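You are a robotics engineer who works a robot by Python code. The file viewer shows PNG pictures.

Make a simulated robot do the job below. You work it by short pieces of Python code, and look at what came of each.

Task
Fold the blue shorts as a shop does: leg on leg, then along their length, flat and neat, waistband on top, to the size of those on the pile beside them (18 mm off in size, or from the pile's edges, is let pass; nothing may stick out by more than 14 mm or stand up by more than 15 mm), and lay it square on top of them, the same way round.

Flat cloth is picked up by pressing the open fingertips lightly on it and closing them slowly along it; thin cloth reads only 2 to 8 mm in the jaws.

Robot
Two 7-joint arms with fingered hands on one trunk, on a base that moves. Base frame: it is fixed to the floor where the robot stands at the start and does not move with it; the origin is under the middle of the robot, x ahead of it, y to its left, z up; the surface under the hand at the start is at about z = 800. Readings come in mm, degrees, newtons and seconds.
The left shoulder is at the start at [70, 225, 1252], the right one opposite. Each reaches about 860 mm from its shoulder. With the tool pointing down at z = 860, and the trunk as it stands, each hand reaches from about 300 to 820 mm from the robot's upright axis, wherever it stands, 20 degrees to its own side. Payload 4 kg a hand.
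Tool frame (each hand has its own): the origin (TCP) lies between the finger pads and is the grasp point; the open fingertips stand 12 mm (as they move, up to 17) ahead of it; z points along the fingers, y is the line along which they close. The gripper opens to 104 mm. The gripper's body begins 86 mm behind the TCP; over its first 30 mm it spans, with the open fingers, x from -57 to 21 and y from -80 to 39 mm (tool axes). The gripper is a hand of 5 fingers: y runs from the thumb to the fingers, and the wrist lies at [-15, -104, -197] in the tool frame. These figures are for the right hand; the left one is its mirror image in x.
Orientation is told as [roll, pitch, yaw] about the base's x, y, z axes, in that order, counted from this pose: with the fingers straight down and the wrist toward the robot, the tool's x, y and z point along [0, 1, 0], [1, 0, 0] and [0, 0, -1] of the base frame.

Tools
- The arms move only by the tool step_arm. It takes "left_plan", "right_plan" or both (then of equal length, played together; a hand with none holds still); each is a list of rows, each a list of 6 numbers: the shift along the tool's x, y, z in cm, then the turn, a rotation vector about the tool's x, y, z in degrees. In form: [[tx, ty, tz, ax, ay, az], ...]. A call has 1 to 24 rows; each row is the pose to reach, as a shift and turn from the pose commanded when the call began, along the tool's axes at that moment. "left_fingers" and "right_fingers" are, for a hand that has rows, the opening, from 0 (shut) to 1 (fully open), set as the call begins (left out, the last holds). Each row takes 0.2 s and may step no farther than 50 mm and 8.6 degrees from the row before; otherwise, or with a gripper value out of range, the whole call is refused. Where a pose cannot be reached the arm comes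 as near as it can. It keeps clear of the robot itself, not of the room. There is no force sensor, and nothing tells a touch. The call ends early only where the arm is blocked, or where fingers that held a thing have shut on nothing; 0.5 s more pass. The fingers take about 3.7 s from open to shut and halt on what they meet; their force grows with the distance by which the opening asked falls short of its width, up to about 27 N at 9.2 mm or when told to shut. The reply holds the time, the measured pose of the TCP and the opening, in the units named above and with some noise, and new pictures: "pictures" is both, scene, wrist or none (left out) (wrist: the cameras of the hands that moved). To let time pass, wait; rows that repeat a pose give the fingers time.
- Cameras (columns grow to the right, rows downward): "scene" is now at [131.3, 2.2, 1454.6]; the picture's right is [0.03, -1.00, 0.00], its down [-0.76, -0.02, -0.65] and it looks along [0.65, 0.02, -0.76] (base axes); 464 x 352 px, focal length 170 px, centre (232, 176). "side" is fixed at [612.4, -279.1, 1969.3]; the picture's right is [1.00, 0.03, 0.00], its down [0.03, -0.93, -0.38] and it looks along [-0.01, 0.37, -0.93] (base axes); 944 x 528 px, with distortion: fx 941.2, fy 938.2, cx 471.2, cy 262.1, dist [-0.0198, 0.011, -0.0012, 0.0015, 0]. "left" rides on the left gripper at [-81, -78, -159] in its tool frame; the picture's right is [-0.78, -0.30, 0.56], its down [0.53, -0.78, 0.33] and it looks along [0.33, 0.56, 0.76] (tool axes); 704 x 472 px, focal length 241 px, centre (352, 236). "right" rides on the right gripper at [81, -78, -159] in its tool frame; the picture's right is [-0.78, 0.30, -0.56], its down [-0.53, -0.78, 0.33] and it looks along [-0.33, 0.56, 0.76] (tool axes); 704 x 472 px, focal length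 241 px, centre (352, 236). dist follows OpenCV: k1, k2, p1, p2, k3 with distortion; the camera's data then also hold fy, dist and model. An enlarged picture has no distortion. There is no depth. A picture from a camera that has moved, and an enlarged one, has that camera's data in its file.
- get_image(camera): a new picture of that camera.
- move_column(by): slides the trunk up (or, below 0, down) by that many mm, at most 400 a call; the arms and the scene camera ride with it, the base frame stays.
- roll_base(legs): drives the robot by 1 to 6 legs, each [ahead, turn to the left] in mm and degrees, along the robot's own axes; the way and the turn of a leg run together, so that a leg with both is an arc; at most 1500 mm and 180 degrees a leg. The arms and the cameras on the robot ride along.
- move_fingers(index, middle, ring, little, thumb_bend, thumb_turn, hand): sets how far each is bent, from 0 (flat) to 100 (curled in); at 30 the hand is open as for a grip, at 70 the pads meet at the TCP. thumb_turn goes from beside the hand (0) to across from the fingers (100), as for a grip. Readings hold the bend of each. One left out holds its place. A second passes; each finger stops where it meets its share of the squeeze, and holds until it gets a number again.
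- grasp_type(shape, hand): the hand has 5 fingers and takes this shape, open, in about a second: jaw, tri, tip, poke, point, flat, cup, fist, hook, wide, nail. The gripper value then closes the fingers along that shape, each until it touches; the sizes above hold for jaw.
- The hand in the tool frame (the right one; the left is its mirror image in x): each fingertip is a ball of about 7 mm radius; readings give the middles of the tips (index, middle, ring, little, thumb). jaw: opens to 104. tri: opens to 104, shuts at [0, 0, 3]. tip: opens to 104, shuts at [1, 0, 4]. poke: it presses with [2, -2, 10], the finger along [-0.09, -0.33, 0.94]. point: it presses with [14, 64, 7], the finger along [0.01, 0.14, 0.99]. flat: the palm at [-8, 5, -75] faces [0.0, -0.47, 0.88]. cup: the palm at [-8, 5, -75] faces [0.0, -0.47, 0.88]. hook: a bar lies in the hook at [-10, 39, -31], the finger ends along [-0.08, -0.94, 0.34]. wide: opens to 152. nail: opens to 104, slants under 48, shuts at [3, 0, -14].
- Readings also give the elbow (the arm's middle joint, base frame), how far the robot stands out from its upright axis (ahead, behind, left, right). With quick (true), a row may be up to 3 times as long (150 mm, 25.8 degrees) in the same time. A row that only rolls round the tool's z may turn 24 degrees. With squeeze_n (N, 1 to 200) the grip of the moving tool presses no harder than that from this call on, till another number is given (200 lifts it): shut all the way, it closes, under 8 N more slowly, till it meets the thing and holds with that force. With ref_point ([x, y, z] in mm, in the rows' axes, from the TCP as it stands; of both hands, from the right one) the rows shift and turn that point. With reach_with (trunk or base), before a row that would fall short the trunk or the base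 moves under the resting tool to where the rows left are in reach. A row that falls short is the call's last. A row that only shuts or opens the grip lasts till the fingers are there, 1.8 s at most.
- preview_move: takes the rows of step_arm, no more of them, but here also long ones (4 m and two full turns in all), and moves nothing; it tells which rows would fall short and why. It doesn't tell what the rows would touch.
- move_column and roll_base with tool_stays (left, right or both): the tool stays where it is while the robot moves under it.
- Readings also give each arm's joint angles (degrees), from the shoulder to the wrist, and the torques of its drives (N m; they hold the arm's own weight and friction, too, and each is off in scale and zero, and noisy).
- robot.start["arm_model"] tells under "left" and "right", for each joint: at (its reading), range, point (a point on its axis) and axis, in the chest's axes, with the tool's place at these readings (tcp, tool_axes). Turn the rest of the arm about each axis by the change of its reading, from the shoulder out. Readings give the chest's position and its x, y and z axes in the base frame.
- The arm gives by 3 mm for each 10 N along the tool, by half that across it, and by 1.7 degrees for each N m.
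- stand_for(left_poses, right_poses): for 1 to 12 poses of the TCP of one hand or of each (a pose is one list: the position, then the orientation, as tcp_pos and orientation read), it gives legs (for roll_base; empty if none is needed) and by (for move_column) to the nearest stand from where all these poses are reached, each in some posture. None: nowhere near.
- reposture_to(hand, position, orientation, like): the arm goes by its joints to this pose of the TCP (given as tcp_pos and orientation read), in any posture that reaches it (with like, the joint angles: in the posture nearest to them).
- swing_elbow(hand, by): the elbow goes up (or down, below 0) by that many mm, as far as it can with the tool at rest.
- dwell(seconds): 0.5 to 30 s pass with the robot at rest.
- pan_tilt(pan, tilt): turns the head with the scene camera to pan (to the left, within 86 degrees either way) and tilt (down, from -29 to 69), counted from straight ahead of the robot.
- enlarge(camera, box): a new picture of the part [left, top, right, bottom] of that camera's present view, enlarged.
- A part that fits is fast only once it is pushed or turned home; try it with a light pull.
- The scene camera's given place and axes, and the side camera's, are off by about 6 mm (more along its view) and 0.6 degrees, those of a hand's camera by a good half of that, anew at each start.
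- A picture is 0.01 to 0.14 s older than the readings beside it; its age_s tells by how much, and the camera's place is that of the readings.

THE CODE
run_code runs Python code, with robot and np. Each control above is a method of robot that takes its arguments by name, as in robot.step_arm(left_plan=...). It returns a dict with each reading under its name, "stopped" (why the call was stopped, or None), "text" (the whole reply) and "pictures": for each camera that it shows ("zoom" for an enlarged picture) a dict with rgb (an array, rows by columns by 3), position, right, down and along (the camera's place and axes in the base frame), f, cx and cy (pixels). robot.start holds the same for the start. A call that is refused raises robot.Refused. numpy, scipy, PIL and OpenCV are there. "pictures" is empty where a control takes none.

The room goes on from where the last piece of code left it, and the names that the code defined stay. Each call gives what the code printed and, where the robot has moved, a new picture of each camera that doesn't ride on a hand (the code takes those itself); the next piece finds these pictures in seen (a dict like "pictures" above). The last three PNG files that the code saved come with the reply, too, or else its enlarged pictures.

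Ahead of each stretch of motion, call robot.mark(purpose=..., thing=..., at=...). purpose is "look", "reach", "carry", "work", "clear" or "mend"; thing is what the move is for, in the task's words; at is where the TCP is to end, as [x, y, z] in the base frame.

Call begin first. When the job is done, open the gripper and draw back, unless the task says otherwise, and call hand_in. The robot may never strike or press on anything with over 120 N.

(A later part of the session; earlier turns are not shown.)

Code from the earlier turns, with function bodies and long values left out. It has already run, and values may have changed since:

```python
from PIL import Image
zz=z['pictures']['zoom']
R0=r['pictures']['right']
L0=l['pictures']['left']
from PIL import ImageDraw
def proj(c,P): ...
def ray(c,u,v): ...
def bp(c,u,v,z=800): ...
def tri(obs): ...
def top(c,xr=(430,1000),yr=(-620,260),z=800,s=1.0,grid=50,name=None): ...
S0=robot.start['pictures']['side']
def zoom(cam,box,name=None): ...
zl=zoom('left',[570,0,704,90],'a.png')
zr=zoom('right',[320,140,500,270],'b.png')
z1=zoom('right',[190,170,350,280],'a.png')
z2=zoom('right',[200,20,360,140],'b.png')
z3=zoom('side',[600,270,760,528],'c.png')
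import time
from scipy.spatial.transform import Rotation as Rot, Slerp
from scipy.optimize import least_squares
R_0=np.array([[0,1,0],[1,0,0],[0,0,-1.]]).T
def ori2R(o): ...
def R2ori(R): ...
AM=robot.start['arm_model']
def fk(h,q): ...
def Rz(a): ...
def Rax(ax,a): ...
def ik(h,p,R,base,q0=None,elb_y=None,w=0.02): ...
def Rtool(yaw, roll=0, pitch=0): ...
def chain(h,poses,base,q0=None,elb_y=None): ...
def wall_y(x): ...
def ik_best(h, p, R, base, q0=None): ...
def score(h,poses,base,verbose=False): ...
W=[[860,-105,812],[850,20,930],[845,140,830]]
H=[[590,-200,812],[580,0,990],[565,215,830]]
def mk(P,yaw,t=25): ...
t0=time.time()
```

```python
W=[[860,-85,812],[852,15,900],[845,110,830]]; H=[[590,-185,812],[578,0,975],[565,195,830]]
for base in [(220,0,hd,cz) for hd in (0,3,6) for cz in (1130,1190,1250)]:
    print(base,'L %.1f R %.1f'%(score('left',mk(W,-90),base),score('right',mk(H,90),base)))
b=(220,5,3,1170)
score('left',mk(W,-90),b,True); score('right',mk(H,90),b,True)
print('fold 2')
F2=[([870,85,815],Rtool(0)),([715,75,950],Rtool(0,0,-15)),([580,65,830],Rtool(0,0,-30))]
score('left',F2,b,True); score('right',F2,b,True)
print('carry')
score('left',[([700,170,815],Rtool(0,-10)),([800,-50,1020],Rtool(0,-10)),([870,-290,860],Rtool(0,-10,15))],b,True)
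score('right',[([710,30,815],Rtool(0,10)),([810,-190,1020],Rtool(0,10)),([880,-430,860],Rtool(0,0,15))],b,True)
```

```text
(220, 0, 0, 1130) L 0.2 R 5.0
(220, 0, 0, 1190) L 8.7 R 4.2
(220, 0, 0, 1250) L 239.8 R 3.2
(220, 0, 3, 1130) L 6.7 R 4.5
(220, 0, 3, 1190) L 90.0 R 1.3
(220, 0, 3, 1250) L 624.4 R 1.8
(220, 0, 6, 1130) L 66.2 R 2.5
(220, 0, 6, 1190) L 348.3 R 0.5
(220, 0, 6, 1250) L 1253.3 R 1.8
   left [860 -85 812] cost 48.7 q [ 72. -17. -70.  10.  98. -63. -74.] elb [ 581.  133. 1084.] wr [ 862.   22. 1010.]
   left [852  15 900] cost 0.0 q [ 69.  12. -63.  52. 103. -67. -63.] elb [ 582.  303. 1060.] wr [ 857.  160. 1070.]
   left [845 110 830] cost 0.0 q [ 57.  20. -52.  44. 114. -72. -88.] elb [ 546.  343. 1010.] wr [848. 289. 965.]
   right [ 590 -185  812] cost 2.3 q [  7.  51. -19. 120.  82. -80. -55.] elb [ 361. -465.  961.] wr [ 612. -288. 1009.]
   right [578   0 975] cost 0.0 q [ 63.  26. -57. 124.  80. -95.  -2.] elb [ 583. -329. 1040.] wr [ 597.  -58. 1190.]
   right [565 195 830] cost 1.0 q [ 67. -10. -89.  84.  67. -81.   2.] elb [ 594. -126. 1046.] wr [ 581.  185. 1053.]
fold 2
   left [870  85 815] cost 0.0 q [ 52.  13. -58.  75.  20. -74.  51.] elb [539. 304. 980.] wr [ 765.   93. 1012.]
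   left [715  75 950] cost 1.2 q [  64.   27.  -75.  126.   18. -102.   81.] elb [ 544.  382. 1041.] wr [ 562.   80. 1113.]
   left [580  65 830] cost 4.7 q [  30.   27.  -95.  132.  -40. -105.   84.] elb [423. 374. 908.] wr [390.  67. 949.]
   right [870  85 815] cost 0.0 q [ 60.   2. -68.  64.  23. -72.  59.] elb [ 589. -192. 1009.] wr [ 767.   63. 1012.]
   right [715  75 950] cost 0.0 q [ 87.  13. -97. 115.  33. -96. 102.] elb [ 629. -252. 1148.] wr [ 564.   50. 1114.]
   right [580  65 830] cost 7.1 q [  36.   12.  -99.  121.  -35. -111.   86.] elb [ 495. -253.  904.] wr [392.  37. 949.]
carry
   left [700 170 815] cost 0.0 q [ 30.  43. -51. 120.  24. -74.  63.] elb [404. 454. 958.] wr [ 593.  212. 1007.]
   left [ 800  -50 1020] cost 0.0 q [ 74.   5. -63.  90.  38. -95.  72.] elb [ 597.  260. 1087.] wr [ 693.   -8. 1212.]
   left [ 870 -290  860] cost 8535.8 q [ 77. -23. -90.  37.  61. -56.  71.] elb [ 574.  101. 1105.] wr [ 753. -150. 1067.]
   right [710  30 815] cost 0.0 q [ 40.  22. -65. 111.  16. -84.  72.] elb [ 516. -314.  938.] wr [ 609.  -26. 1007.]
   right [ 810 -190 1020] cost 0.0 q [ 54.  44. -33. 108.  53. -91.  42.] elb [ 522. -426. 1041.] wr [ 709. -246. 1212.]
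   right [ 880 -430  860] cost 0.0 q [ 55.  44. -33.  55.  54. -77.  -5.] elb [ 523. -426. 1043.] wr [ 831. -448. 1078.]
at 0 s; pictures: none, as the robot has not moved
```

```python
for base in [(220,by,hd,cz) for by in (0,) for hd in (6,10,14,18) for cz in (1150,1200,1250)]:
    print(base,'R-waist %.1f L-hem %.1f'%(score('right',mk(W,90),base),score('left',mk(H,-90),base)))
b=(215,15,12,1200)
score('right',mk(W,90),b,True); score('left',mk(H,-90),b,True)
print('fold 2')
score('left',F2,b,True); score('right',F2,b,True)
print('carry')
for b2 in [(215,15,-18,1200),(260,-50,-12,1200),(260,-50,-20,1200)]:
  print(b2)
  score('left',[([700,170,815],Rtool(0,-10)),([800,-50,1020],Rtool(0,-10)),([870,-290,860],Rtool(0,-10,15))],b2,True)
  score('right',[([710,30,815],Rtool(0,10)),([810,-190,1020],Rtool(0,10)),([880,-430,860],Rtool(0,0,15))],b2,True)
```

```text
(220, 0, 6, 1150) R-waist 11.4 L-hem 0.1
(220, 0, 6, 1200) R-waist 65.8 L-hem 0.0
(220, 0, 6, 1250) R-waist 323.1 L-hem 0.0
(220, 0, 10, 1150) R-waist 0.0 L-hem 0.3
(220, 0, 10, 1200) R-waist 2.6 L-hem 0.4
(220, 0, 10, 1250) R-waist 39.8 L-hem 0.5
(220, 0, 14, 1150) R-waist 0.0 L-hem 1.5
(220, 0, 14, 1200) R-waist 0.0 L-hem 1.5
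(220, 0, 14, 1250) R-waist 1.3 L-hem 1.7
(220, 0, 18, 1150) R-waist 0.0 L-hem 3.5
(220, 0, 18, 1200) R-waist 0.0 L-hem 3.5
(220, 0, 18, 1250) R-waist 0.0 L-hem 3.8
   right [860 -85 812] cost 0.0 q [ 54.  34. -53.  56.  94. -73. -75.] elb [ 598. -308. 1045.] wr [ 882. -188. 1009.]
   right [852  15 900] cost 0.0 q [ 67.  24. -61.  63.  82. -80. -50.] elb [ 637. -246. 1090.] wr [ 871.  -43. 1115.]
   right [845 110 830] cost 0.0 q [ 70.  -0. -71.  35.  72. -76. -50.] elb [ 631. -106. 1094.] wr [ 861.  100. 1053.]
   left [ 590 -185  812] cost 1.8 q [ 54. -12. -88.  77.  61. -55. -12.] elb [ 508.  218. 1015.] wr [ 598.  -80. 1009.]
   left [578   0 975] cost 0.0 q [ 60.  24. -68. 118.  80. -61. -15.] elb [ 476.  421. 1050.] wr [ 583.  145. 1145.]
   left [565 195 830] cost 0.0 q [ 26.  50. -49. 104. 112. -59. -78.] elb [ 292.  510. 1004.] wr [568. 374. 965.]
fold 2
   left [870  85 815] cost 0.0 q [ 56.  -2. -64.  57.  20. -64.  49.] elb [ 514.  276. 1022.] wr [ 765.   93. 1012.]
   left [715  75 950] cost 0.0 q [ 33.   3. -52. 115.  -9. -96.  44.] elb [423. 288. 930.] wr [ 562.   80. 1113.]
   left [580  65 830] cost 0.0 q [ 31.  20. -97. 122. -38. -95.  85.] elb [375. 377. 929.] wr [390.  67. 949.]
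   right [870  85 815] cost 0.0 q [ 53.  15. -64.  73.  20. -73.  62.] elb [ 602. -201. 1013.] wr [ 767.   63. 1012.]
   right [715  75 950] cost 2.4 q [  63.   25.  -80.  122.   14. -105.   88.] elb [ 624. -251. 1061.] wr [ 565.   50. 1113.]
   right [580  65 830] cost 3.3 q [  20.   21.  -87.  122.  -48. -103.   82.] elb [ 455. -263.  903.] wr [392.  37. 949.]
carry
(215, 15, -18, 1200)
   left [700 170 815] cost 0.7 q [ 10.  71. -45. 130.  15. -63.  91.] elb [ 478.  490. 1085.] wr [ 593.  212. 1007.]
   left [ 800  -50 1020] cost 0.0 q [ 74.  35. -69. 109.  44. -96.  88.] elb [ 663.  291. 1132.] wr [ 693.   -8. 1212.]
   left [ 870 -290  860] cost 250.9 q [ 77. -21. -87.   8.  67. -57.  59.] elb [ 587.  -14. 1134.] wr [ 804. -228. 1072.]
   right [710  30 815] cost 0.0 q [ 44.   1. -73.  90.  17. -72.  60.] elb [ 438. -282.  967.] wr [ 609.  -26. 1007.]
   right [ 810 -190 1020] cost 0.0 q [ 65.  17. -50.  85.  50. -81.  32.] elb [ 468. -390. 1078.] wr [ 709. -246. 1212.]
   right [ 880 -430  860] cost 625.8 q [ 76.   4. -31.   8.  40. -60. -25.] elb [ 516. -333. 1137.] wr [ 803. -437. 1079.]
(260, -50, -12, 1200)
   left [700 170 815] cost 1.5 q [ 12.  81. -54. 132.  12. -53.  95.] elb [ 468.  466. 1135.] wr [ 593.  212. 1007.]
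   left [ 800  -50 1020] cost 0.0 q [ 75.  39. -70. 120.  47. -95.  90.] elb [ 669.  292. 1136.] wr [ 693.   -8. 1212.]
   left [ 870 -290  860] cost 0.5 q [ 74.  -8. -86.  45.  56. -67.  75.] elb [ 668.   29. 1114.] wr [ 817. -241. 1072.]
   right [710  30 815] cost 0.0 q [ 41.   0. -77.  96.  10. -80.  71.] elb [ 501. -313.  955.] wr [ 609.  -26. 1007.]
   right [ 810 -190 1020] cost 0.0 q [ 56.  17. -43. 103.  40. -93.  41.] elb [ 529. -425. 1033.] wr [ 709. -246. 1212.]
   right [ 880 -430  860] cost 0.0 q [ 54.  17. -25.  55.  33. -81.  -6.] elb [ 525. -426. 1028.] wr [ 831. -448. 1078.]
(260, -50, -20, 1200)
   left [700 170 815] cost 2.8 q [ 23.  93. -75. 135.   1. -49. 115.] elb [ 522.  446. 1198.] wr [ 593.  212. 1007.]
   left [ 800  -50 1020] cost 0.1 q [ 75.  52. -71. 126.  49. -95.  94.] elb [ 688.  297. 1151.] wr [ 693.   -8. 1212.]
   left [ 870 -290  860] cost 0.0 q [ 70.   6. -78.  59.  48. -74.  80.] elb [ 701.   47. 1089.] wr [ 817. -241. 1072.]
   right [710  30 815] cost 0.3 q [ 49.  -6. -87.  89.  17. -74.  75.] elb [ 501. -316.  988.] wr [ 609.  -26. 1007.]
   right [ 810 -190 1020] cost 0.0 q [ 62.  10. -51.  95.  43. -88.  41.] elb [ 510. -427. 1056.] wr [ 709. -246. 1212.]
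   right [ 880 -430  860] cost 0.0 q [ 65.   9. -45.  39.  46. -71.  -6.] elb [ 522. -425. 1076.] wr [ 831. -448. 1078.]
at 0 s; pictures: none, as the robot has not moved
```

```python
b=(198,24,14,1190)
print(score('right',mk(W,90),b), score('left',mk(H,-90),b))
def show(r,keys=('tcp_pos','orientation','gripper_width','elbow','joint angles'),hands=('left','right')):
    print('t',r.get('t'),'stopped',r['stopped'],'base',r.get('robot x, y, heading'),'chest',r.get('chest position'),'out',r.get('stands out'))
    for h in hands:
        print(' ',h,*['%s=%s'%(k,r.get(h+'_'+k)) for k in keys])
robot.mark(purpose='reach',thing='blue shorts',at=[860,-85,812])
r=robot.roll_base(legs=[[200,14]]); show(r)
r=robot.move_column(by=-60); show(r)
last=r
```

```text
0.004681652543390636 4.196255878994173
t 2.2 stopped None base [196.8, 23.7, 13.9] chest [196.3, 23.8, 1251.5] out [610.0, 270.0, 540.0, 530.0]
  left tcp_pos=[659.6, 375.5, 1083.2] orientation=[0.0, 0.0, 14.2] gripper_width=103.8 elbow=[346.0, 531.0, 1122.0] joint angles=[53.0, 46.3, -37.5, 118.4, 46.6, -97.9, 46.1]
  right tcp_pos=[697.1, -27.8, 1021.7] orientation=[0.0, -0.1, 14.1] gripper_width=103.8 elbow=[557.0, -353.0, 1104.0] joint angles=[48.6, 46.5, -49.8, 131.0, 38.1, -97.5, 61.7]
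t 3.5 stopped None base [196.7, 23.7, 13.9] chest [196.9, 24.4, 1191.3] out [610.0, 270.0, 540.0, 530.0]
  left tcp_pos=[660.4, 376.3, 1023.0] orientation=[-0.1, 0.0, 14.2] gripper_width=103.8 elbow=[346.0, 532.0, 1062.0] joint angles=[53.1, 46.3, -37.5, 118.4, 46.7, -97.8, 46.1]
  right tcp_pos=[697.8, -27.1, 962.5] orientation=[0.0, -0.1, 14.1] gripper_width=103.8 elbow=[558.0, -353.0, 1044.0] joint angles=[48.9, 46.5, -49.8, 131.0, 38.3, -97.6, 61.8]
at 3 s; pictures: scene, side
```

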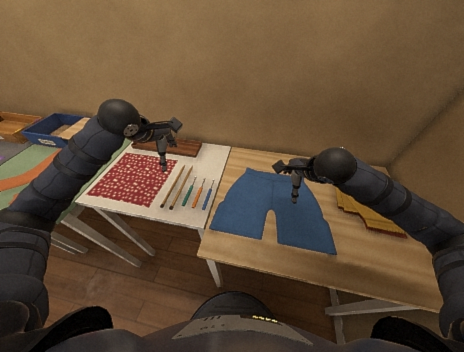

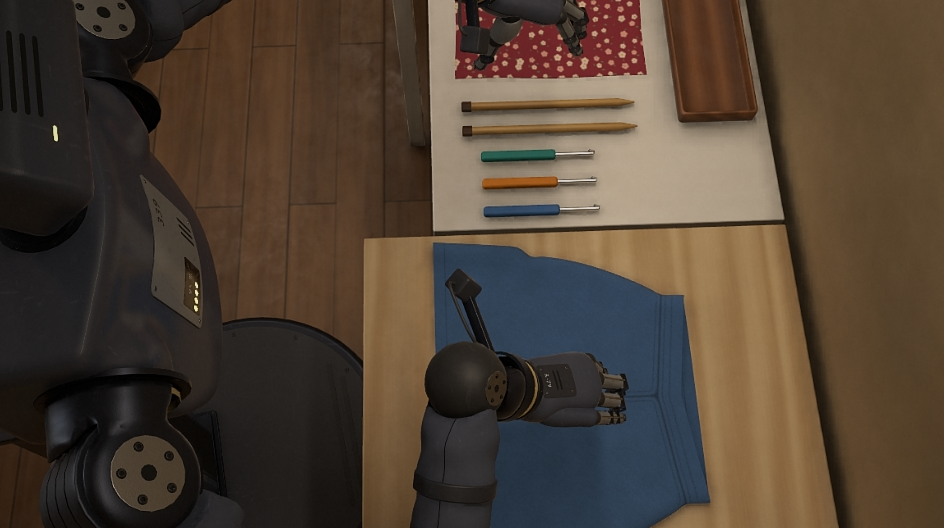

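```python
def snap(cam,name=None):
    p=robot.get_image(camera=cam)['pictures'][cam]
    if name: Image.fromarray(p['rgb']).save(name)
    return p
R1=snap('right','a.png'); L1=snap('left','b.png'); C1=snap('scene')
zp1=zoom('scene',[320,165,430,250],'c.png')
```

```text
at 3 s; pictures: a.png, b.png, c.png
```

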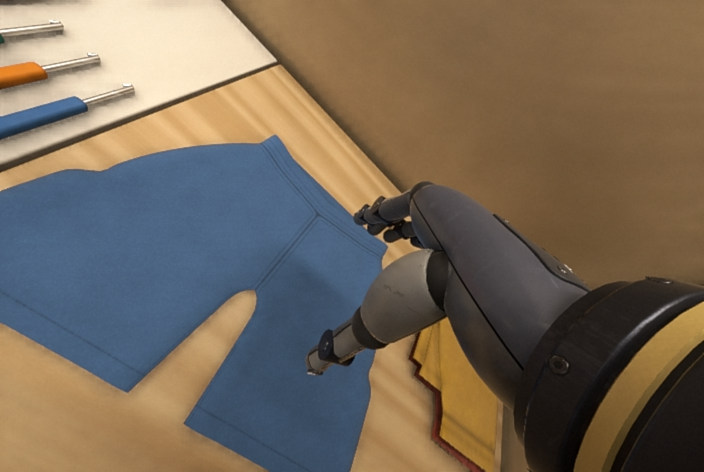

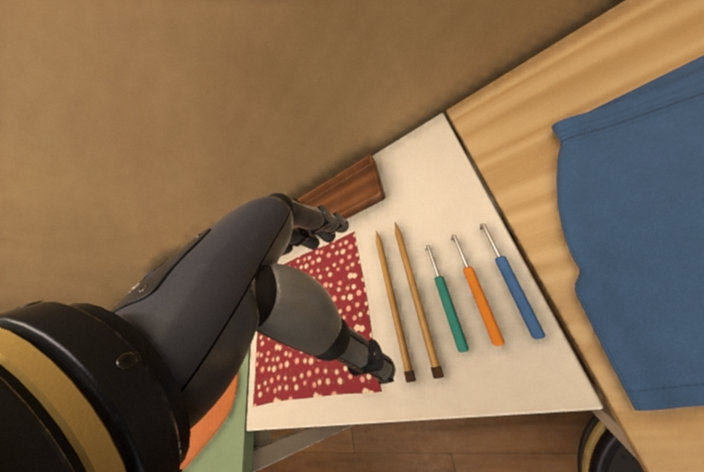

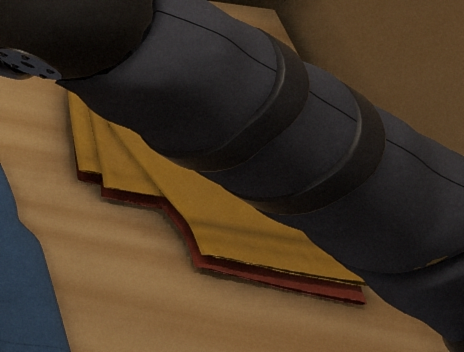

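```python
zp2=zoom('right',[385,300,535,472],'c.png')
top(zp1,xr=(640,940),yr=(-520,-200),z=825,s=2.5,name='a.png')
top(R1,xr=(640,940),yr=(-520,-200),z=825,s=2.5,name='b.png')
```

```text
at 3 s; pictures: c.png, a.png, b.png
```

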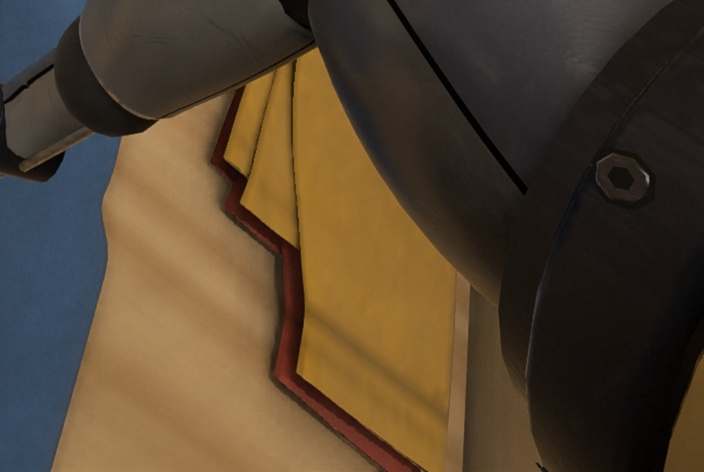

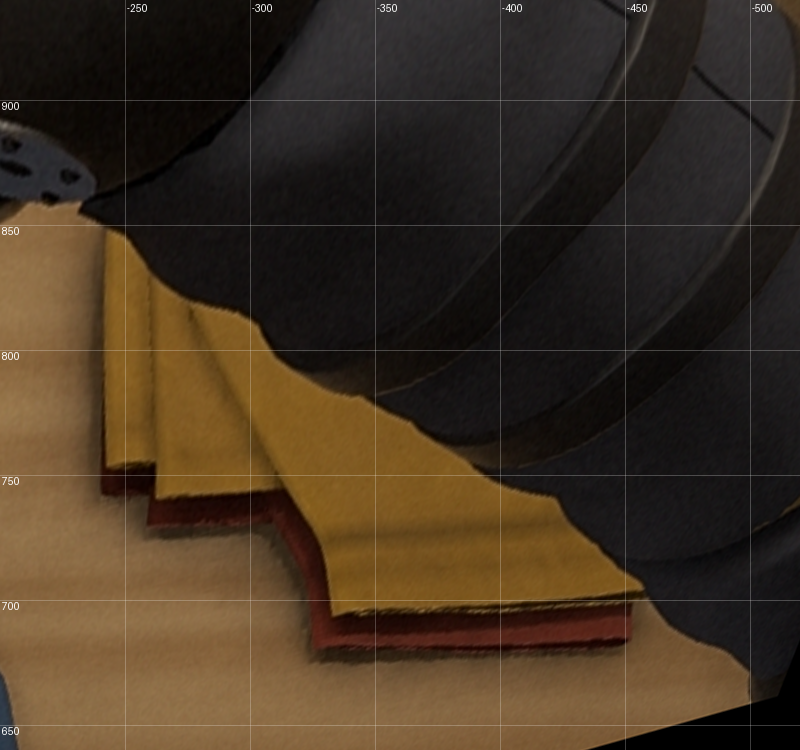

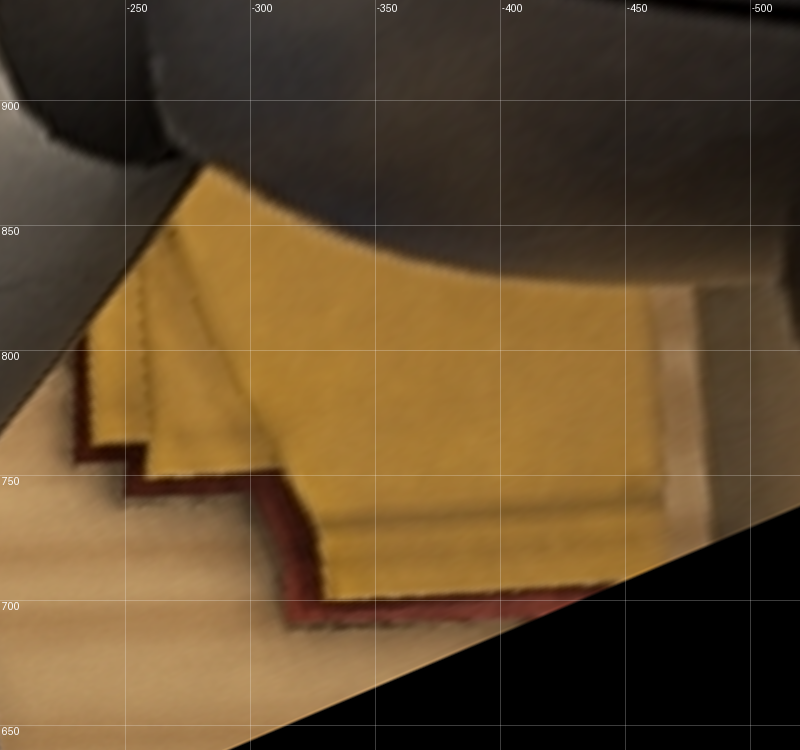

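```python
cmd={}
def sync(r):
    for h in ('left','right'):
        cmd[h]=(np.array(r[h+'_tcp_pos'],float),ori2R(r[h+'_orientation']))
sync(last)
def rows_of(h,poses):
    p0,R0_=cmd[h]; out=[]
    for p,R in poses:
        out.append(list(R0_.T@(np.array(p)-p0)/10)+list(np.degrees(Rot.from_matrix(R0_.T@R).as_rotvec())))
    return [[float(v) for v in r] for r in out]
def ease(n,k=0.6):
    t=np.arange(1,n+1)/n
    return (1-k)*t+k*(0.5-0.5*np.cos(np.pi*t))
def path(h,wps,n,k=0.6,start=None):
    # smooth path from the commanded pose through way poses
    from scipy.interpolate import PchipInterpolator
    st=cmd[h] if start is None else start
    P=np.array([st[0]]+[w[0] for w in wps],float); Rs=Rot.from_matrix(np.array([st[1]]+[w[1] for w in wps]))
    d=[max(np.linalg.norm(P[i+1]-P[i]),5.8*np.degrees((Rs[i].inv()*Rs[i+1]).magnitude()),1e-3) for i in range(len(wps))]
    s=np.r_[0,np.cumsum(d)]; s/=s[-1]
    t=np.clip(ease(n,k),0,1)
    PP=PchipInterpolator(s,P)(t); RR=Slerp(s,Rs)(t).as_matrix()
    return list(zip(PP,RR))
def steps(h,poses):
    pr=cmd[h]; a=b=0
    for p,R in poses:
        a=max(a,np.linalg.norm(p-pr[0])); b=max(b,np.degrees(Rot.from_matrix(pr[1].T@R).magnitude())); pr=(p,R)
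    return round(a,1),round(b,1)
def prev(left=None,right=None):
    kw={}
    if left: kw['left_plan']=rows_of('left',left); print('L steps',steps('left',left))
    if right: kw['right_plan']=rows_of('right',right); print('R steps',steps('right',right))
    print(robot.preview_move(**kw)['text'])
def go(left=None,right=None,lf=None,rf=None,quiet=False,**kw):
    global last
    if left: kw['left_plan']=rows_of('left',left)
    if right: kw['right_plan']=rows_of('right',right)
    if lf is not None: kw['left_fingers']=float(lf)
    if rf is not None: kw['right_fingers']=float(rf)
    r=robot.step_arm(**kw); last=r
    for h,pl in (('left',left),('right',right)):
        if pl:
            cmd[h]=(np.array(pl[-1][0],float),pl[-1][1])
            e=np.array(r[h+'_tcp_pos'])-cmd[h][0]
            ea=np.degrees(Rot.from_matrix(ori2R(r[h+'_orientation'])@cmd[h][1].T).as_rotvec())
            if not quiet: print(h,'tcp',r[h+'_tcp_pos'],'err',e,ea,'w',r[h+'_gripper_width'],'elbow',r[h+'_elbow'],'q',r[h+'_joint angles'])
    if r['stopped'] or 'short' in r['text']: print('STOPPED',r['stopped'],r['text'])
    return r
def tips(h,r=None):
    r=r or last
    return np.array(r[h+'_tcp_pos'])+np.array(r[h+'_fingertips'])@ori2R(r[h+'_orientation']).T
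U=np.array([np.cos(np.radians(3.8)),np.sin(np.radians(3.8)),0]); V=np.array([-U[1],U[0],0]); Z=np.array([0,0,1.])
pr=path('right',[([858,-108,875],Rtool(90,5))],16)
pr=pr+[pr[-1]]*2
pl=path('left',[([600,60,975],Rtool(-55)),([590,-200,875],Rtool(-90))],18,k=0.5)
prev(pl,pr)
```

```text
L steps (np.float64(42.3), np.float64(8.1))
R steps (np.float64(16.7), np.float64(6.7))
every row is in reach
left fingertips at the last pose, as now bent (base frame): [[587.0, -259.0, 871.0], [604.0, -258.0, 870.0], [621.0, -258.0, 874.0], [636.0, -254.0, 893.0], [585.0, -141.0, 872.0]]
right fingertips at the last pose, as now bent (base frame): [[848.0, -51.0, 876.0], [865.0, -49.0, 875.0], [882.0, -48.0, 879.0], [897.0, -50.0, 898.0], [862.0, -167.0, 867.0]]
at 3 s; pictures: scene, side
```

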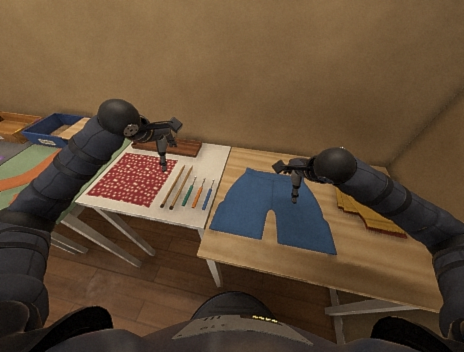

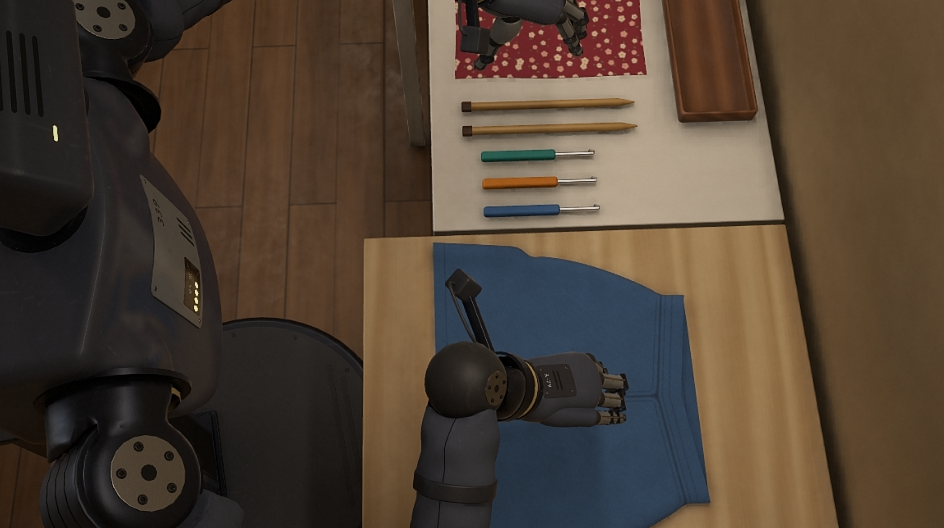

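```python
robot.mark(purpose='reach',thing='blue shorts',at=[858,-108,875])
r=go(pl,pr,lf=0.42,rf=0.42)
print(r['left_fingertips'],r['right_fingertips'],r['left_bend'],r['stands out'])
R2=snap('right','a.png'); L2=snap('left','b.png'); C2=snap('scene'); r2=r
```

```text
left tcp [589.1, -199.9, 874.1] err [-0.9  0.1 -0.9] [ 0.2  0.  -0.2] w 43.4 elbow [512.0, 203.0, 1070.0] q [66.3, -19.5, -88.9, 72.7, 72.5, -55.5, -10.9]
right tcp [857.9, -108.1, 873.8] err [-0.1 -0.1 -1.2] [-0.   0.3 -0.1] w 44.3 elbow [585.0, -322.0, 1060.0] q [56.0, 41.1, -46.2, 58.2, 99.1, -80.6, -75.5]
[[-6.2, 29.0, 4.3], [11.9, 29.0, 4.1], [27.9, 29.8, 0.5], [42.0, 31.1, -12.6], [0.0, -29.3, 3.0]] [[5.6, 29.1, 4.4], [-10.9, 28.7, 3.9], [-26.5, 28.5, -0.1], [-42.2, 30.8, -12.3], [-0.4, -29.7, 3.3]] [53.0, 53.0, 53.0, 53.0, 53.0, 100.0] [670.0, 270.0, 310.0, 510.0]
at 8 s; pictures: scene, side, a.png, b.png
```

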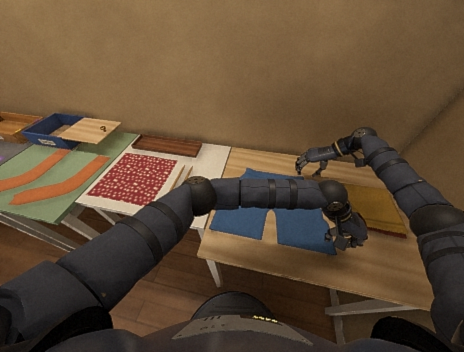

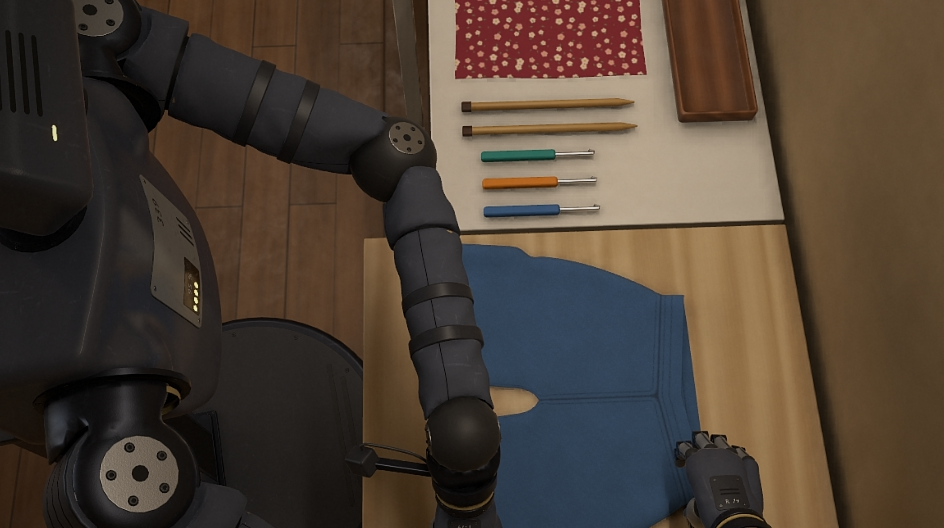

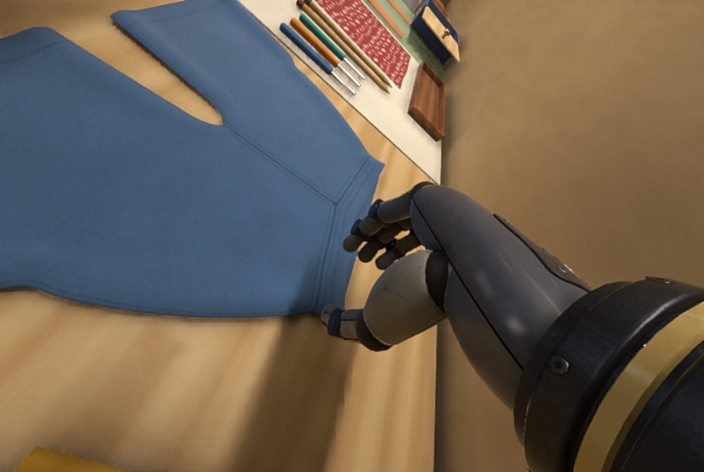

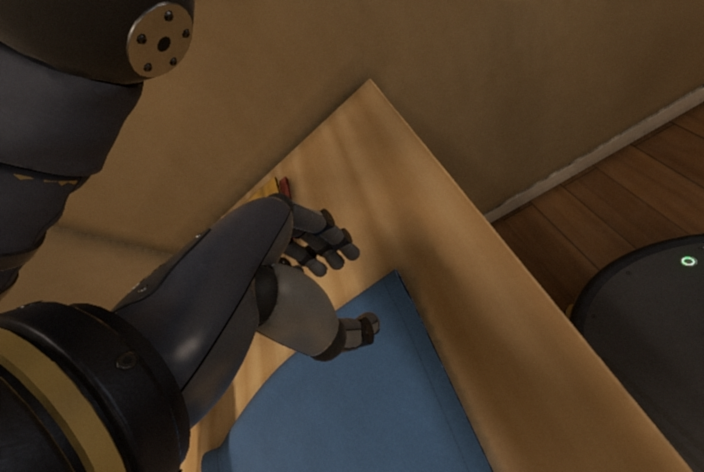

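```python
def Rcam(c): return np.array([c['right'],c['down'],c['along']]).T
def corr(c,x):
    c=dict(c); R=Rcam(c); c['position']=c['position']+R@x[:3]
    R=R@Rot.from_rotvec(np.radians(x[3:6])).as_matrix(); c['right'],c['down'],c['along']=R.T
    return c
views={'S0':(S0,'side'),'z3':(z3,'side'),'zz':(zz,'scene'),'C1':(C1,'scene'),'C2':(C2,'scene'),'zp1':(zp1,'scene'),'R0':(R0,'right'),'z1':(z1,'right'),'z2':(z2,'right'),'zr':(zr,'right'),'zp2':(zp2,'right'),'R1':(R1,'right'),'R2':(R2,'right'),'L0':(L0,'left'),'zl':(zl,'left'),'L1':(L1,'left'),'L2':(L2,'left')}
feat={'hemRo':{'z1':(575,405),'L2':(397,270),'zz':(266.5,214),'C1':(337,254)},
'hemRi':{'S0':(438,424),'L0':(612,215),'zz':(170,218),'z1':(89,160),'R1':(184,424),'R2':(50,27)},
'hemLi':{'S0':(437,383),'L0':(567,240),'zz':(142,219),'R0':(167,184),'R1':(128,392),'R2':(110,14)},
'crotch':{'z3':(188,263),'L0':(521,174),'zz':(153,170),'R0':(233,141),'R1':(254,290),'R2':(223,124)},
'junc':{'z3':(425,252),'z2':(318,305),'R1':(318,214),'R2':(335,204),'L0':(466,131)},
'waistL':{'z3':(479,50),'z2':(122,44),'R1':(275,135),'R2':(384,165),'L1':(552,125),'L0':(400,158)},
'waistR':{'z3':(533,471),'z2':(567,412),'L0':(510,69),'R1':(388,246)},
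'hemLo':{'S0':(433,243),'L0':(449,306),'L1':(635,409),'zz':(45,222)},
'T1':{'S0':(364,239),'L0':(479,372),'zz':(32,268)},
'T2':{'R0':(433,372),'L2':(371,79),'zz':(444,254)},
'T3':{'S0':(786,225),'L0':(349,157),'L1':(446,112),'R1':(279,65)},
'hook':{'S0':(600,208),'R1':(134,90),'L1':(482,225),'R2':(353,93)},
'pY1':{'zl':(440,171),'zp1':(78,170),'zp2':(224,158),'zr':(181,198)},
'pY2':{'zl':(580,123),'zp1':(103,187),'zp2':(240,203)},
'pY3':{'zp1':(201,254),'zp2':(297,374)},
'pR1':{'zl':(442,209),'zp1':(77,179),'zp2':(211,162),'zr':(175,213)},
}
def crop_sheet(items,name,half=14,s=6,pts=None):
    n=len(items); cols=min(n,8); W_=2*half*s
    sheet=Image.new('RGB',(cols*W_,((n+cols-1)//cols)*W_))
    for i,(lab,c,uv,uv2) in enumerate(items):
        u,v=int(uv[0]),int(uv[1])
        im=Image.fromarray(c['rgb']).crop((u-half,v-half,u+half,v+half)).resize((W_,W_),Image.BICUBIC); d=ImageDraw.Draw(im)
        for q,col in ((uv,'red'),(uv2,'lime')):
            if q is None: continue
            x,y=(q[0]-u+half)*s,(q[1]-v+half)*s; d.ellipse([x-2,y-2,x+2,y+2],fill=col)
        d.text((2,2),lab,fill='white'); sheet.paste(im,((i%cols)*W_,(i//cols)*W_))
    sheet.save(name)
cams=['side','scene','right','left']; sig={'side':(6,.6),'scene':(6,.6),'right':(3.5,.35),'left':(3.5,.35)}
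fixed=[('R2',tips('right',r2)[0],(350.5,243.5)),('L2',tips('left',r2)[0],(351,252))]
def BA():
    names=list(feat); P0=[tri([(views[v][0],*uv) for v,uv in feat[n].items()])[0] for n in names]
    def f(x):
        cc={v:corr(c,x[6*cams.index(k):6*cams.index(k)+6]) for v,(c,k) in views.items()}
        out=[]
        for i,n in enumerate(names):
            P=x[24+3*i:27+3*i]
            for v,uv in feat[n].items():
                sg=max(1.0,cc[v]['f']/(400 if views[v][1]!='side' else 900))
                out+=list((proj(cc[v],P)-uv)/sg)
        for v,P,uv in fixed: out+=list((proj(cc[v],P)-uv)/1.5)
        for j,k in enumerate(cams): out+=list(x[6*j:6*j+3]/sig[k][0])+list(x[6*j+3:6*j+6]/sig[k][1])
        return np.array(out)
    s=least_squares(f,np.r_[np.zeros(24),np.ravel(P0)],loss='soft_l1')
    return {k:s.x[6*j:6*j+6] for j,k in enumerate(cams)},{n:s.x[24+3*i:27+3*i] for i,n in enumerate(names)},s
CAL,PT,s=BA()
print(np.sqrt(np.mean(s.fun**2)))
for k in CAL: print(k,np.round(CAL[k],2).tolist())
for n in PT: print(n,PT[n],{v:np.round(proj(corr(views[v][0],CAL[views[v][1]]),PT[n])-uv,1).tolist() for v,uv in feat[n].items()})
it=[(n+' '+v,views[v][0],uv,proj(corr(views[v][0],CAL[views[v][1]]),PT[n])) for n in feat for v,uv in feat[n].items()]
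it+=[('tip',views[v][0],uv,proj(corr(views[v][0],CAL[views[v][1]]),P)) for v,P,uv in fixed]
crop_sheet(it[:40],'a.png',half=10,s=7); crop_sheet(it[40:],'b.png',half=10,s=7)
```

```text
0.6110491082139874
side [0.04, -0.83, -5.21, -0.02, -0.03, 0.18]
scene [-3.6, -0.92, -11.5, 0.58, -0.33, 0.15]
right [0.68, 3.36, 6.93, -0.22, 0.07, 0.07]
left [1.39, -1.94, 3.75, 0.02, -0.25, -0.18]
hemRo [ 574.2 -223.   807.2] {'z1': [-1.5, -0.5], 'L2': [-0.4, -0.4], 'zz': [0.2, -0.0], 'C1': [-0.4, 0.5]}
hemRi [560.1 -30.4 806.6] {'S0': [-0.7, 0.8], 'L0': [-1.7, 1.8], 'zz': [0.2, 0.1], 'z1': [1.1, -1.3], 'R1': [0.1, -0.1], 'R2': [-0.3, -0.1]}
hemLi [557.1  25.3 807.5] {'S0': [-0.1, -1.6], 'L0': [0.5, 0.1], 'zz': [0.1, -0.5], 'R0': [0.6, 0.8], 'R1': [-0.2, -0.3], 'R2': [0.1, 0.0]}
crotch [687.8   6.4 803.2] {'z3': [0.1, -0.6], 'L0': [-2.4, 0.6], 'zz': [-0.5, -0.1], 'R0': [1.4, 0.8], 'R1': [0.5, 0.2], 'R2': [-0.3, -0.3]}
junc [837.   16.2 803.4] {'z3': [0.2, 2.4], 'z2': [0.2, -1.4], 'R1': [-0.1, 0.5], 'R2': [-0.2, -0.2], 'L0': [-1.1, 0.4]}
waistL [876.9 149.9 814.5] {'z3': [2.1, 0.6], 'z2': [-3.6, 2.0], 'R1': [-0.3, -0.3], 'R2': [1.0, -0.4], 'L1': [0.4, -0.4], 'L0': [0.1, 0.2]}
waistR [ 895.4 -115.6  809.3] {'z3': [0.8, -1.0], 'z2': [-0.5, 0.3], 'L0': [-0.1, -0.1], 'R1': [0.3, 1.2]}
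hemLo [543.8 216.3 809. ] {'S0': [0.4, 0.2], 'L0': [-0.1, 1.1], 'L1': [0.1, -0.1], 'zz': [-0.1, -0.2]}
T1 [448.5 223.5 801.1] {'S0': [-0.2, -0.4], 'L0': [0.3, -0.7], 'zz': [-0.2, 0.3]}
T2 [ 500.4 -542.7  797. ] {'R0': [0.4, 0.3], 'L2': [0.6, 0.3], 'zz': [0.1, -0.7]}
T3 [1025.6  264.8  794.9] {'S0': [-0.2, -0.3], 'L0': [-0.7, -0.2], 'L1': [-0.0, 0.1], 'R1': [0.4, 0.5]}
hook [768.8 277.7 803.9] {'S0': [-0.6, 0.3], 'R1': [-0.7, -0.2], 'L1': [0.4, -0.4], 'R2': [1.0, 1.6]}
pY1 [ 763.9 -243.5  818. ] {'zl': [0.5, 0.7], 'zp1': [0.4, 0.3], 'zp2': [-0.6, -0.1], 'zr': [1.6, -1.2]}
pY2 [ 749.4 -262.2  820.5] {'zl': [0.3, -0.3], 'zp1': [0.1, -0.3], 'zp2': [-0.4, -0.1]}
pY3 [ 700.  -333.5  821.7] {'zp1': [-0.2, 0.3], 'zp2': [0.2, -0.1]}
pR1 [ 764.1 -248.9  802.9] {'zl': [-0.3, -2.0], 'zp1': [0.1, 0.6], 'zp2': [-0.9, -0.2], 'zr': [-0.3, 0.1]}
at 8 s; pictures: a.png, b.png
```

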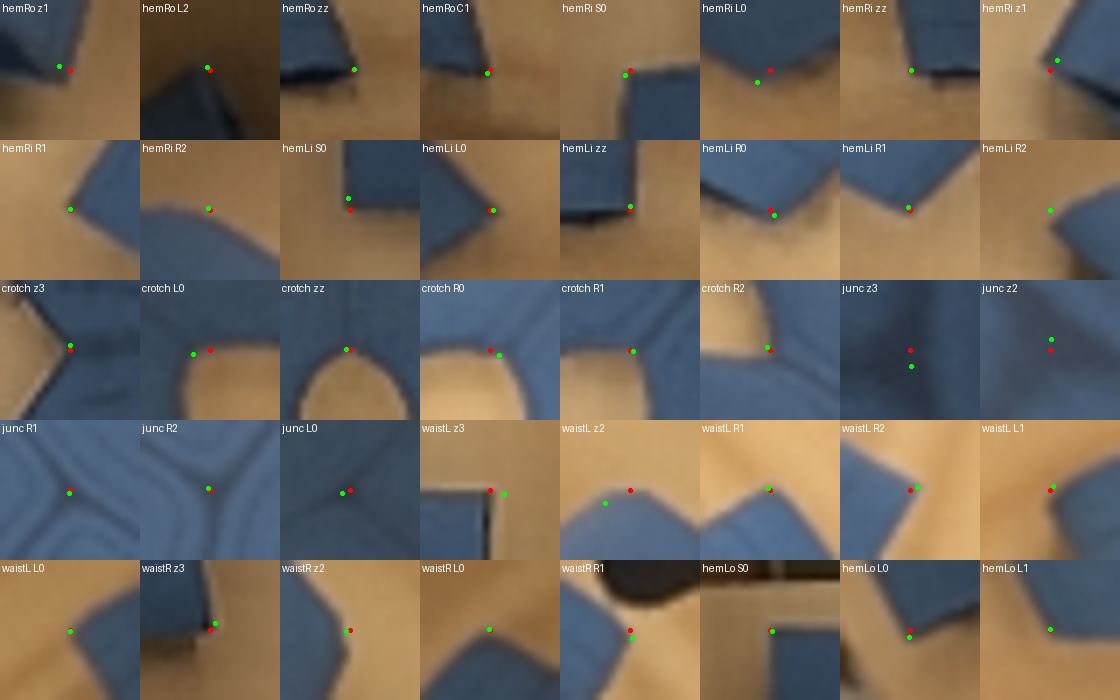

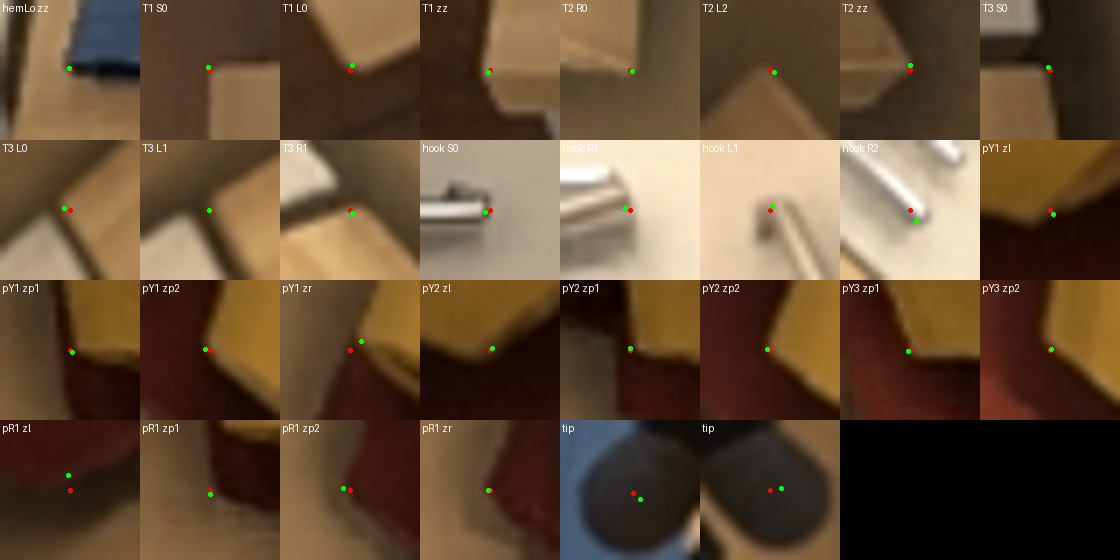

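```python
fixed=[('R2',tips('right',r2)[0],(350.3,244.3)),('L2',tips('left',r2)[0],(351.8,251.8))]
feat['hemLi']['R2']=(110,16.5); feat['hemRi'].pop('R2'); feat['T3']['L1']=(446.5,110.5); feat['waistR']['R1']=(388,248); feat['hook']['R2']=(354.5,94)
CAL,PT,s=BA()
for k in CAL: print(k,np.round(CAL[k],2).tolist())
for n in PT: print(n,PT[n])
def cam(k,name=None): return corr(snap(k,name),CAL[k])
def zcam(k,box,name=None): return corr(zoom(k,box,name),CAL[k])
def zat(k,P,half,name=None):
    c=cam(k); u,v=proj(c,P); H_,W_=c['rgb'].shape[:2]; hv=half*H_/W_
    u=np.clip(u,half,W_-half); v=np.clip(v,hv,H_-hv)
    return zcam(k,[int(u-half),int(v-hv),int(u+half),int(v+hv)],name)
a=top(corr(R2,CAL['right']),xr=(740,920),yr=(-220,-40),z=807,s=3,grid=20)
b_=top(corr(L2,CAL['left']),xr=(540,720),yr=(-280,-100),z=807,s=3,grid=20)
def side_by(ims,name):
    W_=sum(i.width for i in ims);H_=max(i.height for i in ims); o=Image.new('RGB',(W_,H_));x=0
    for i in ims: o.paste(i,(x,0)); x+=i.width
    o.save(name)
side_by([a,b_],'a.png')
_=zat('right',[850,-125,807],90,'b.png'); _=zat('left',[590,-205,807],90,'c.png')
```

```text
side [-0.06, -0.29, -4.71, 0.01, -0.01, 0.24]
scene [-3.33, -0.87, -11.86, 0.6, -0.35, 0.13]
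right [1.13, 2.78, 7.25, -0.26, 0.03, 0.06]
left [1.06, -1.78, 4.23, 0.06, -0.22, -0.19]
hemRo [ 574.3 -222.9  807.8]
hemRi [560.3 -30.5 807.4]
hemLi [557.4  25.3 805.9]
crotch [688.    6.5 803.6]
junc [837.   16.1 803.8]
waistL [877.1 150.  814.5]
waistR [ 895.  -115.9  809.4]
hemLo [544.1 216.6 808.7]
T1 [448.9 223.8 800.7]
T2 [ 500.8 -542.7  797.1]
T3 [1025.2  263.7  796.5]
hook [769.7 277.9 803.9]
pY1 [ 764.5 -243.7  817.7]
pY2 [ 750.1 -262.6  820.1]
pY3 [ 700.6 -333.9  821.4]
pR1 [ 764.6 -249.   802.7]
at 8 s; pictures: a.png, b.png, c.png
```

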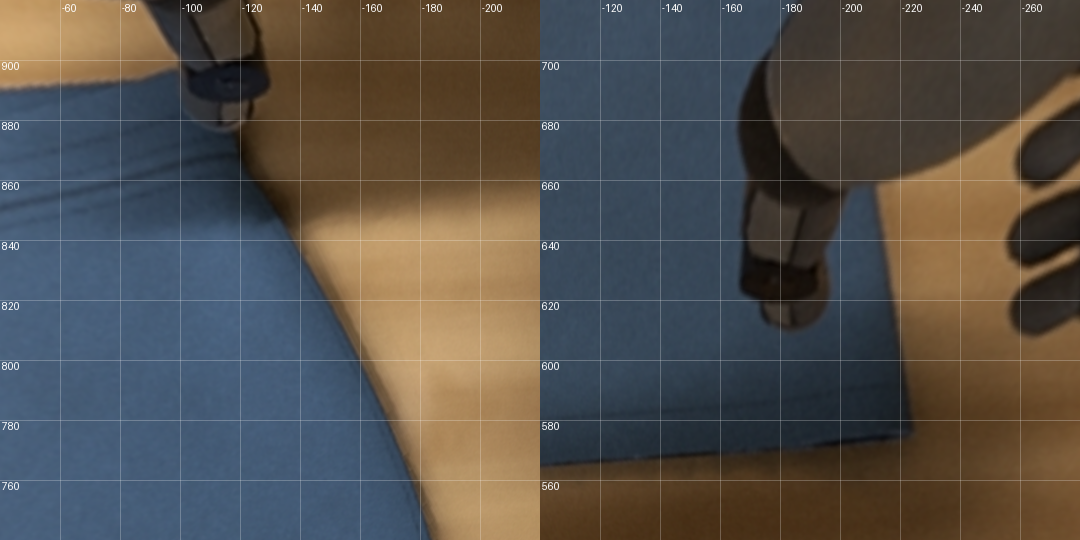

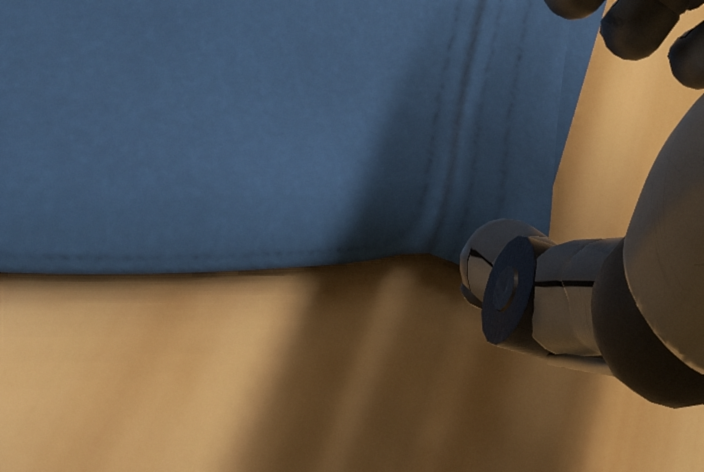

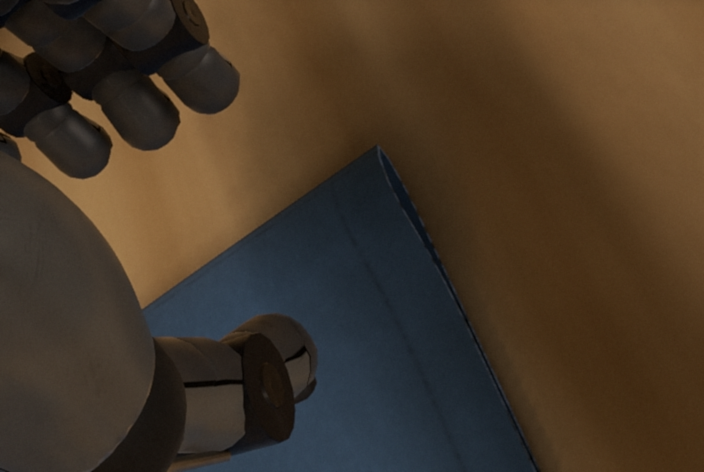

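```python
gR=np.array([863,-109.5,813.0]); gL=np.array([598,-207.5,812.3])
robot.mark(purpose='reach',thing='blue shorts',at=gR.tolist())
pr=path('right',[(gR,Rtool(90,5))],7,k=1); pl=path('left',[(gL,Rtool(-90,2.5))],7,k=1)
r=go(pl,pr,lf=0.31,rf=0.31)
def status(r=None,hands=('left','right')):
    r=r or last
    for h in hands: print(h,'tips',tips(h,r).round(1).tolist(),'bend',r[h+'_bend'],'tq',r[h+'_joint torques'])
status(r2);status()
_=zat('right',gR,90,'b.png'); _=zat('left',gL,90,'c.png')
```

```text
left tcp [590.0, -200.5, 870.3] err [-8.  7. 58.] [-2.3 -0.2 -0.1] w 30.1 elbow [513.0, 203.0, 1074.0] q [67.3, -19.5, -90.4, 72.3, 73.8, -54.0, -10.7]
right tcp [858.9, -108.4, 862.0] err [-4.1  1.1 49. ] [ 0.1  0.3 -0.1] w 33.2 elbow [585.0, -319.0, 1055.0] q [55.5, 40.3, -46.2, 56.6, 98.9, -80.1, -76.9]
STOPPED None t: 8.6
left_tcp_pos: [590.0, -200.5, 870.3]
left_orientation: [0.0, 0.2, -86.3]
left_gripper_width: 30.1
left_shape: jaw
left_bend: [59.0, 58.0, 58.0, 57.0, 59.0, 100.0]
left_fingertips: [[-6.5, 20.4, 4.1], [10.9, 22.6, 4.6], [26.2, 23.9, -0.6], [42.6, 25.8, -11.4], [-0.2, -21.2, 3.2]]
left_joint angles: [67.3, -19.5, -90.4, 72.3, 73.8, -54.0, -10.7]
left_joint torques: [12.69, -5.2, 6.16, 2.54, 0.23, 0.82, -0.04]
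left_elbow: [513.0, 203.0, 1074.0]
left hand out of reach, approached as far as the arm can: row 2 (row 2: the arm would meet the robot's body; short by 8.0 mm and 0.0 degrees)
right_tcp_pos: [858.9, -108.4, 862.0]
right_orientation: [0.3, -5.1, 93.7]
right_gripper_width: 33.2
right_shape: jaw
right_bend: [59.0, 58.0, 58.0, 57.0, 57.0, 100.0]
right_fingertips: [[6.1, 20.4, 4.3], [-10.9, 22.3, 3.9], [-27.4, 23.3, -0.3], [-42.6, 26.5, -11.5], [-0.4, -22.1, 1.9]]
right_joint angles: [55.5, 40.3, -46.2, 56.6, 98.9, -80.1, -76.9]
right_joint torques: [14.23, 4.49, 2.78, 2.94, 1.0, 0.14, 0.1]
right_elbow: [585.0, -319.0, 1055.0]
left joints allow a turn about the tool's z of: [0.0, -30.0]
right joints allow a turn about the tool's z of: [150.0, -40.0]
trunk travel left (down, up): [-687.0, 253.0]
robot x, y, heading: [196.7, 23.6, 13.9]
stands out: [670.0, 270.0, 310.0, 510.0]
chest position: [197.1, 24.1, 1191.3]
chest axes: [[0.9696, 0.2447, -0.0002], [-0.2447, 0.9696, 0.0002], [0.0002, -0.0001, 1.0]]
head pan, tilt: [1.5, 49.7]
left tips [[584.7, -229.2, 869.7], [602.8, -228.1, 869.9], [618.8, -227.9, 873.5], [633.0, -228.3, 886.6], [587.3, -170.6, 871.2]] bend [53.0, 53.0, 53.0, 53.0, 53.0, 100.0] tq [13.59, -4.66, 5.99, 3.07, 0.03, 0.72, 0.03]
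right tips [[850.4, -79.2, 872.0], [866.9, -78.5, 872.4], [882.5, -78.1, 876.2], [898.2, -75.8, 888.5], [860.2, -137.3, 867.9]] bend [53.0, 53.0, 53.0, 53.0, 52.0, 100.0] tq [14.55, 3.85, 2.75, 2.93, 0.96, 0.1, 0.09]
left tips [[584.8, -221.3, 866.1], [602.3, -222.3, 865.6], [617.7, -222.7, 870.8], [634.2, -223.5, 881.6], [588.4, -179.3, 867.2]] bend [59.0, 58.0, 58.0, 57.0, 59.0, 100.0] tq [12.69, -5.2, 6.16, 2.54, 0.23, 0.82, -0.04]
right tips [[851.5, -88.1, 859.6], [868.3, -85.2, 860.0], [884.7, -83.5, 864.2], [899.8, -80.3, 875.6], [860.7, -130.2, 858.1]] bend [59.0, 58.0, 58.0, 57.0, 57.0, 100.0] tq [14.23, 4.49, 2.78, 2.94, 1.0, 0.14, 0.1]
at 9 s; pictures: scene, side, b.png, c.png
```

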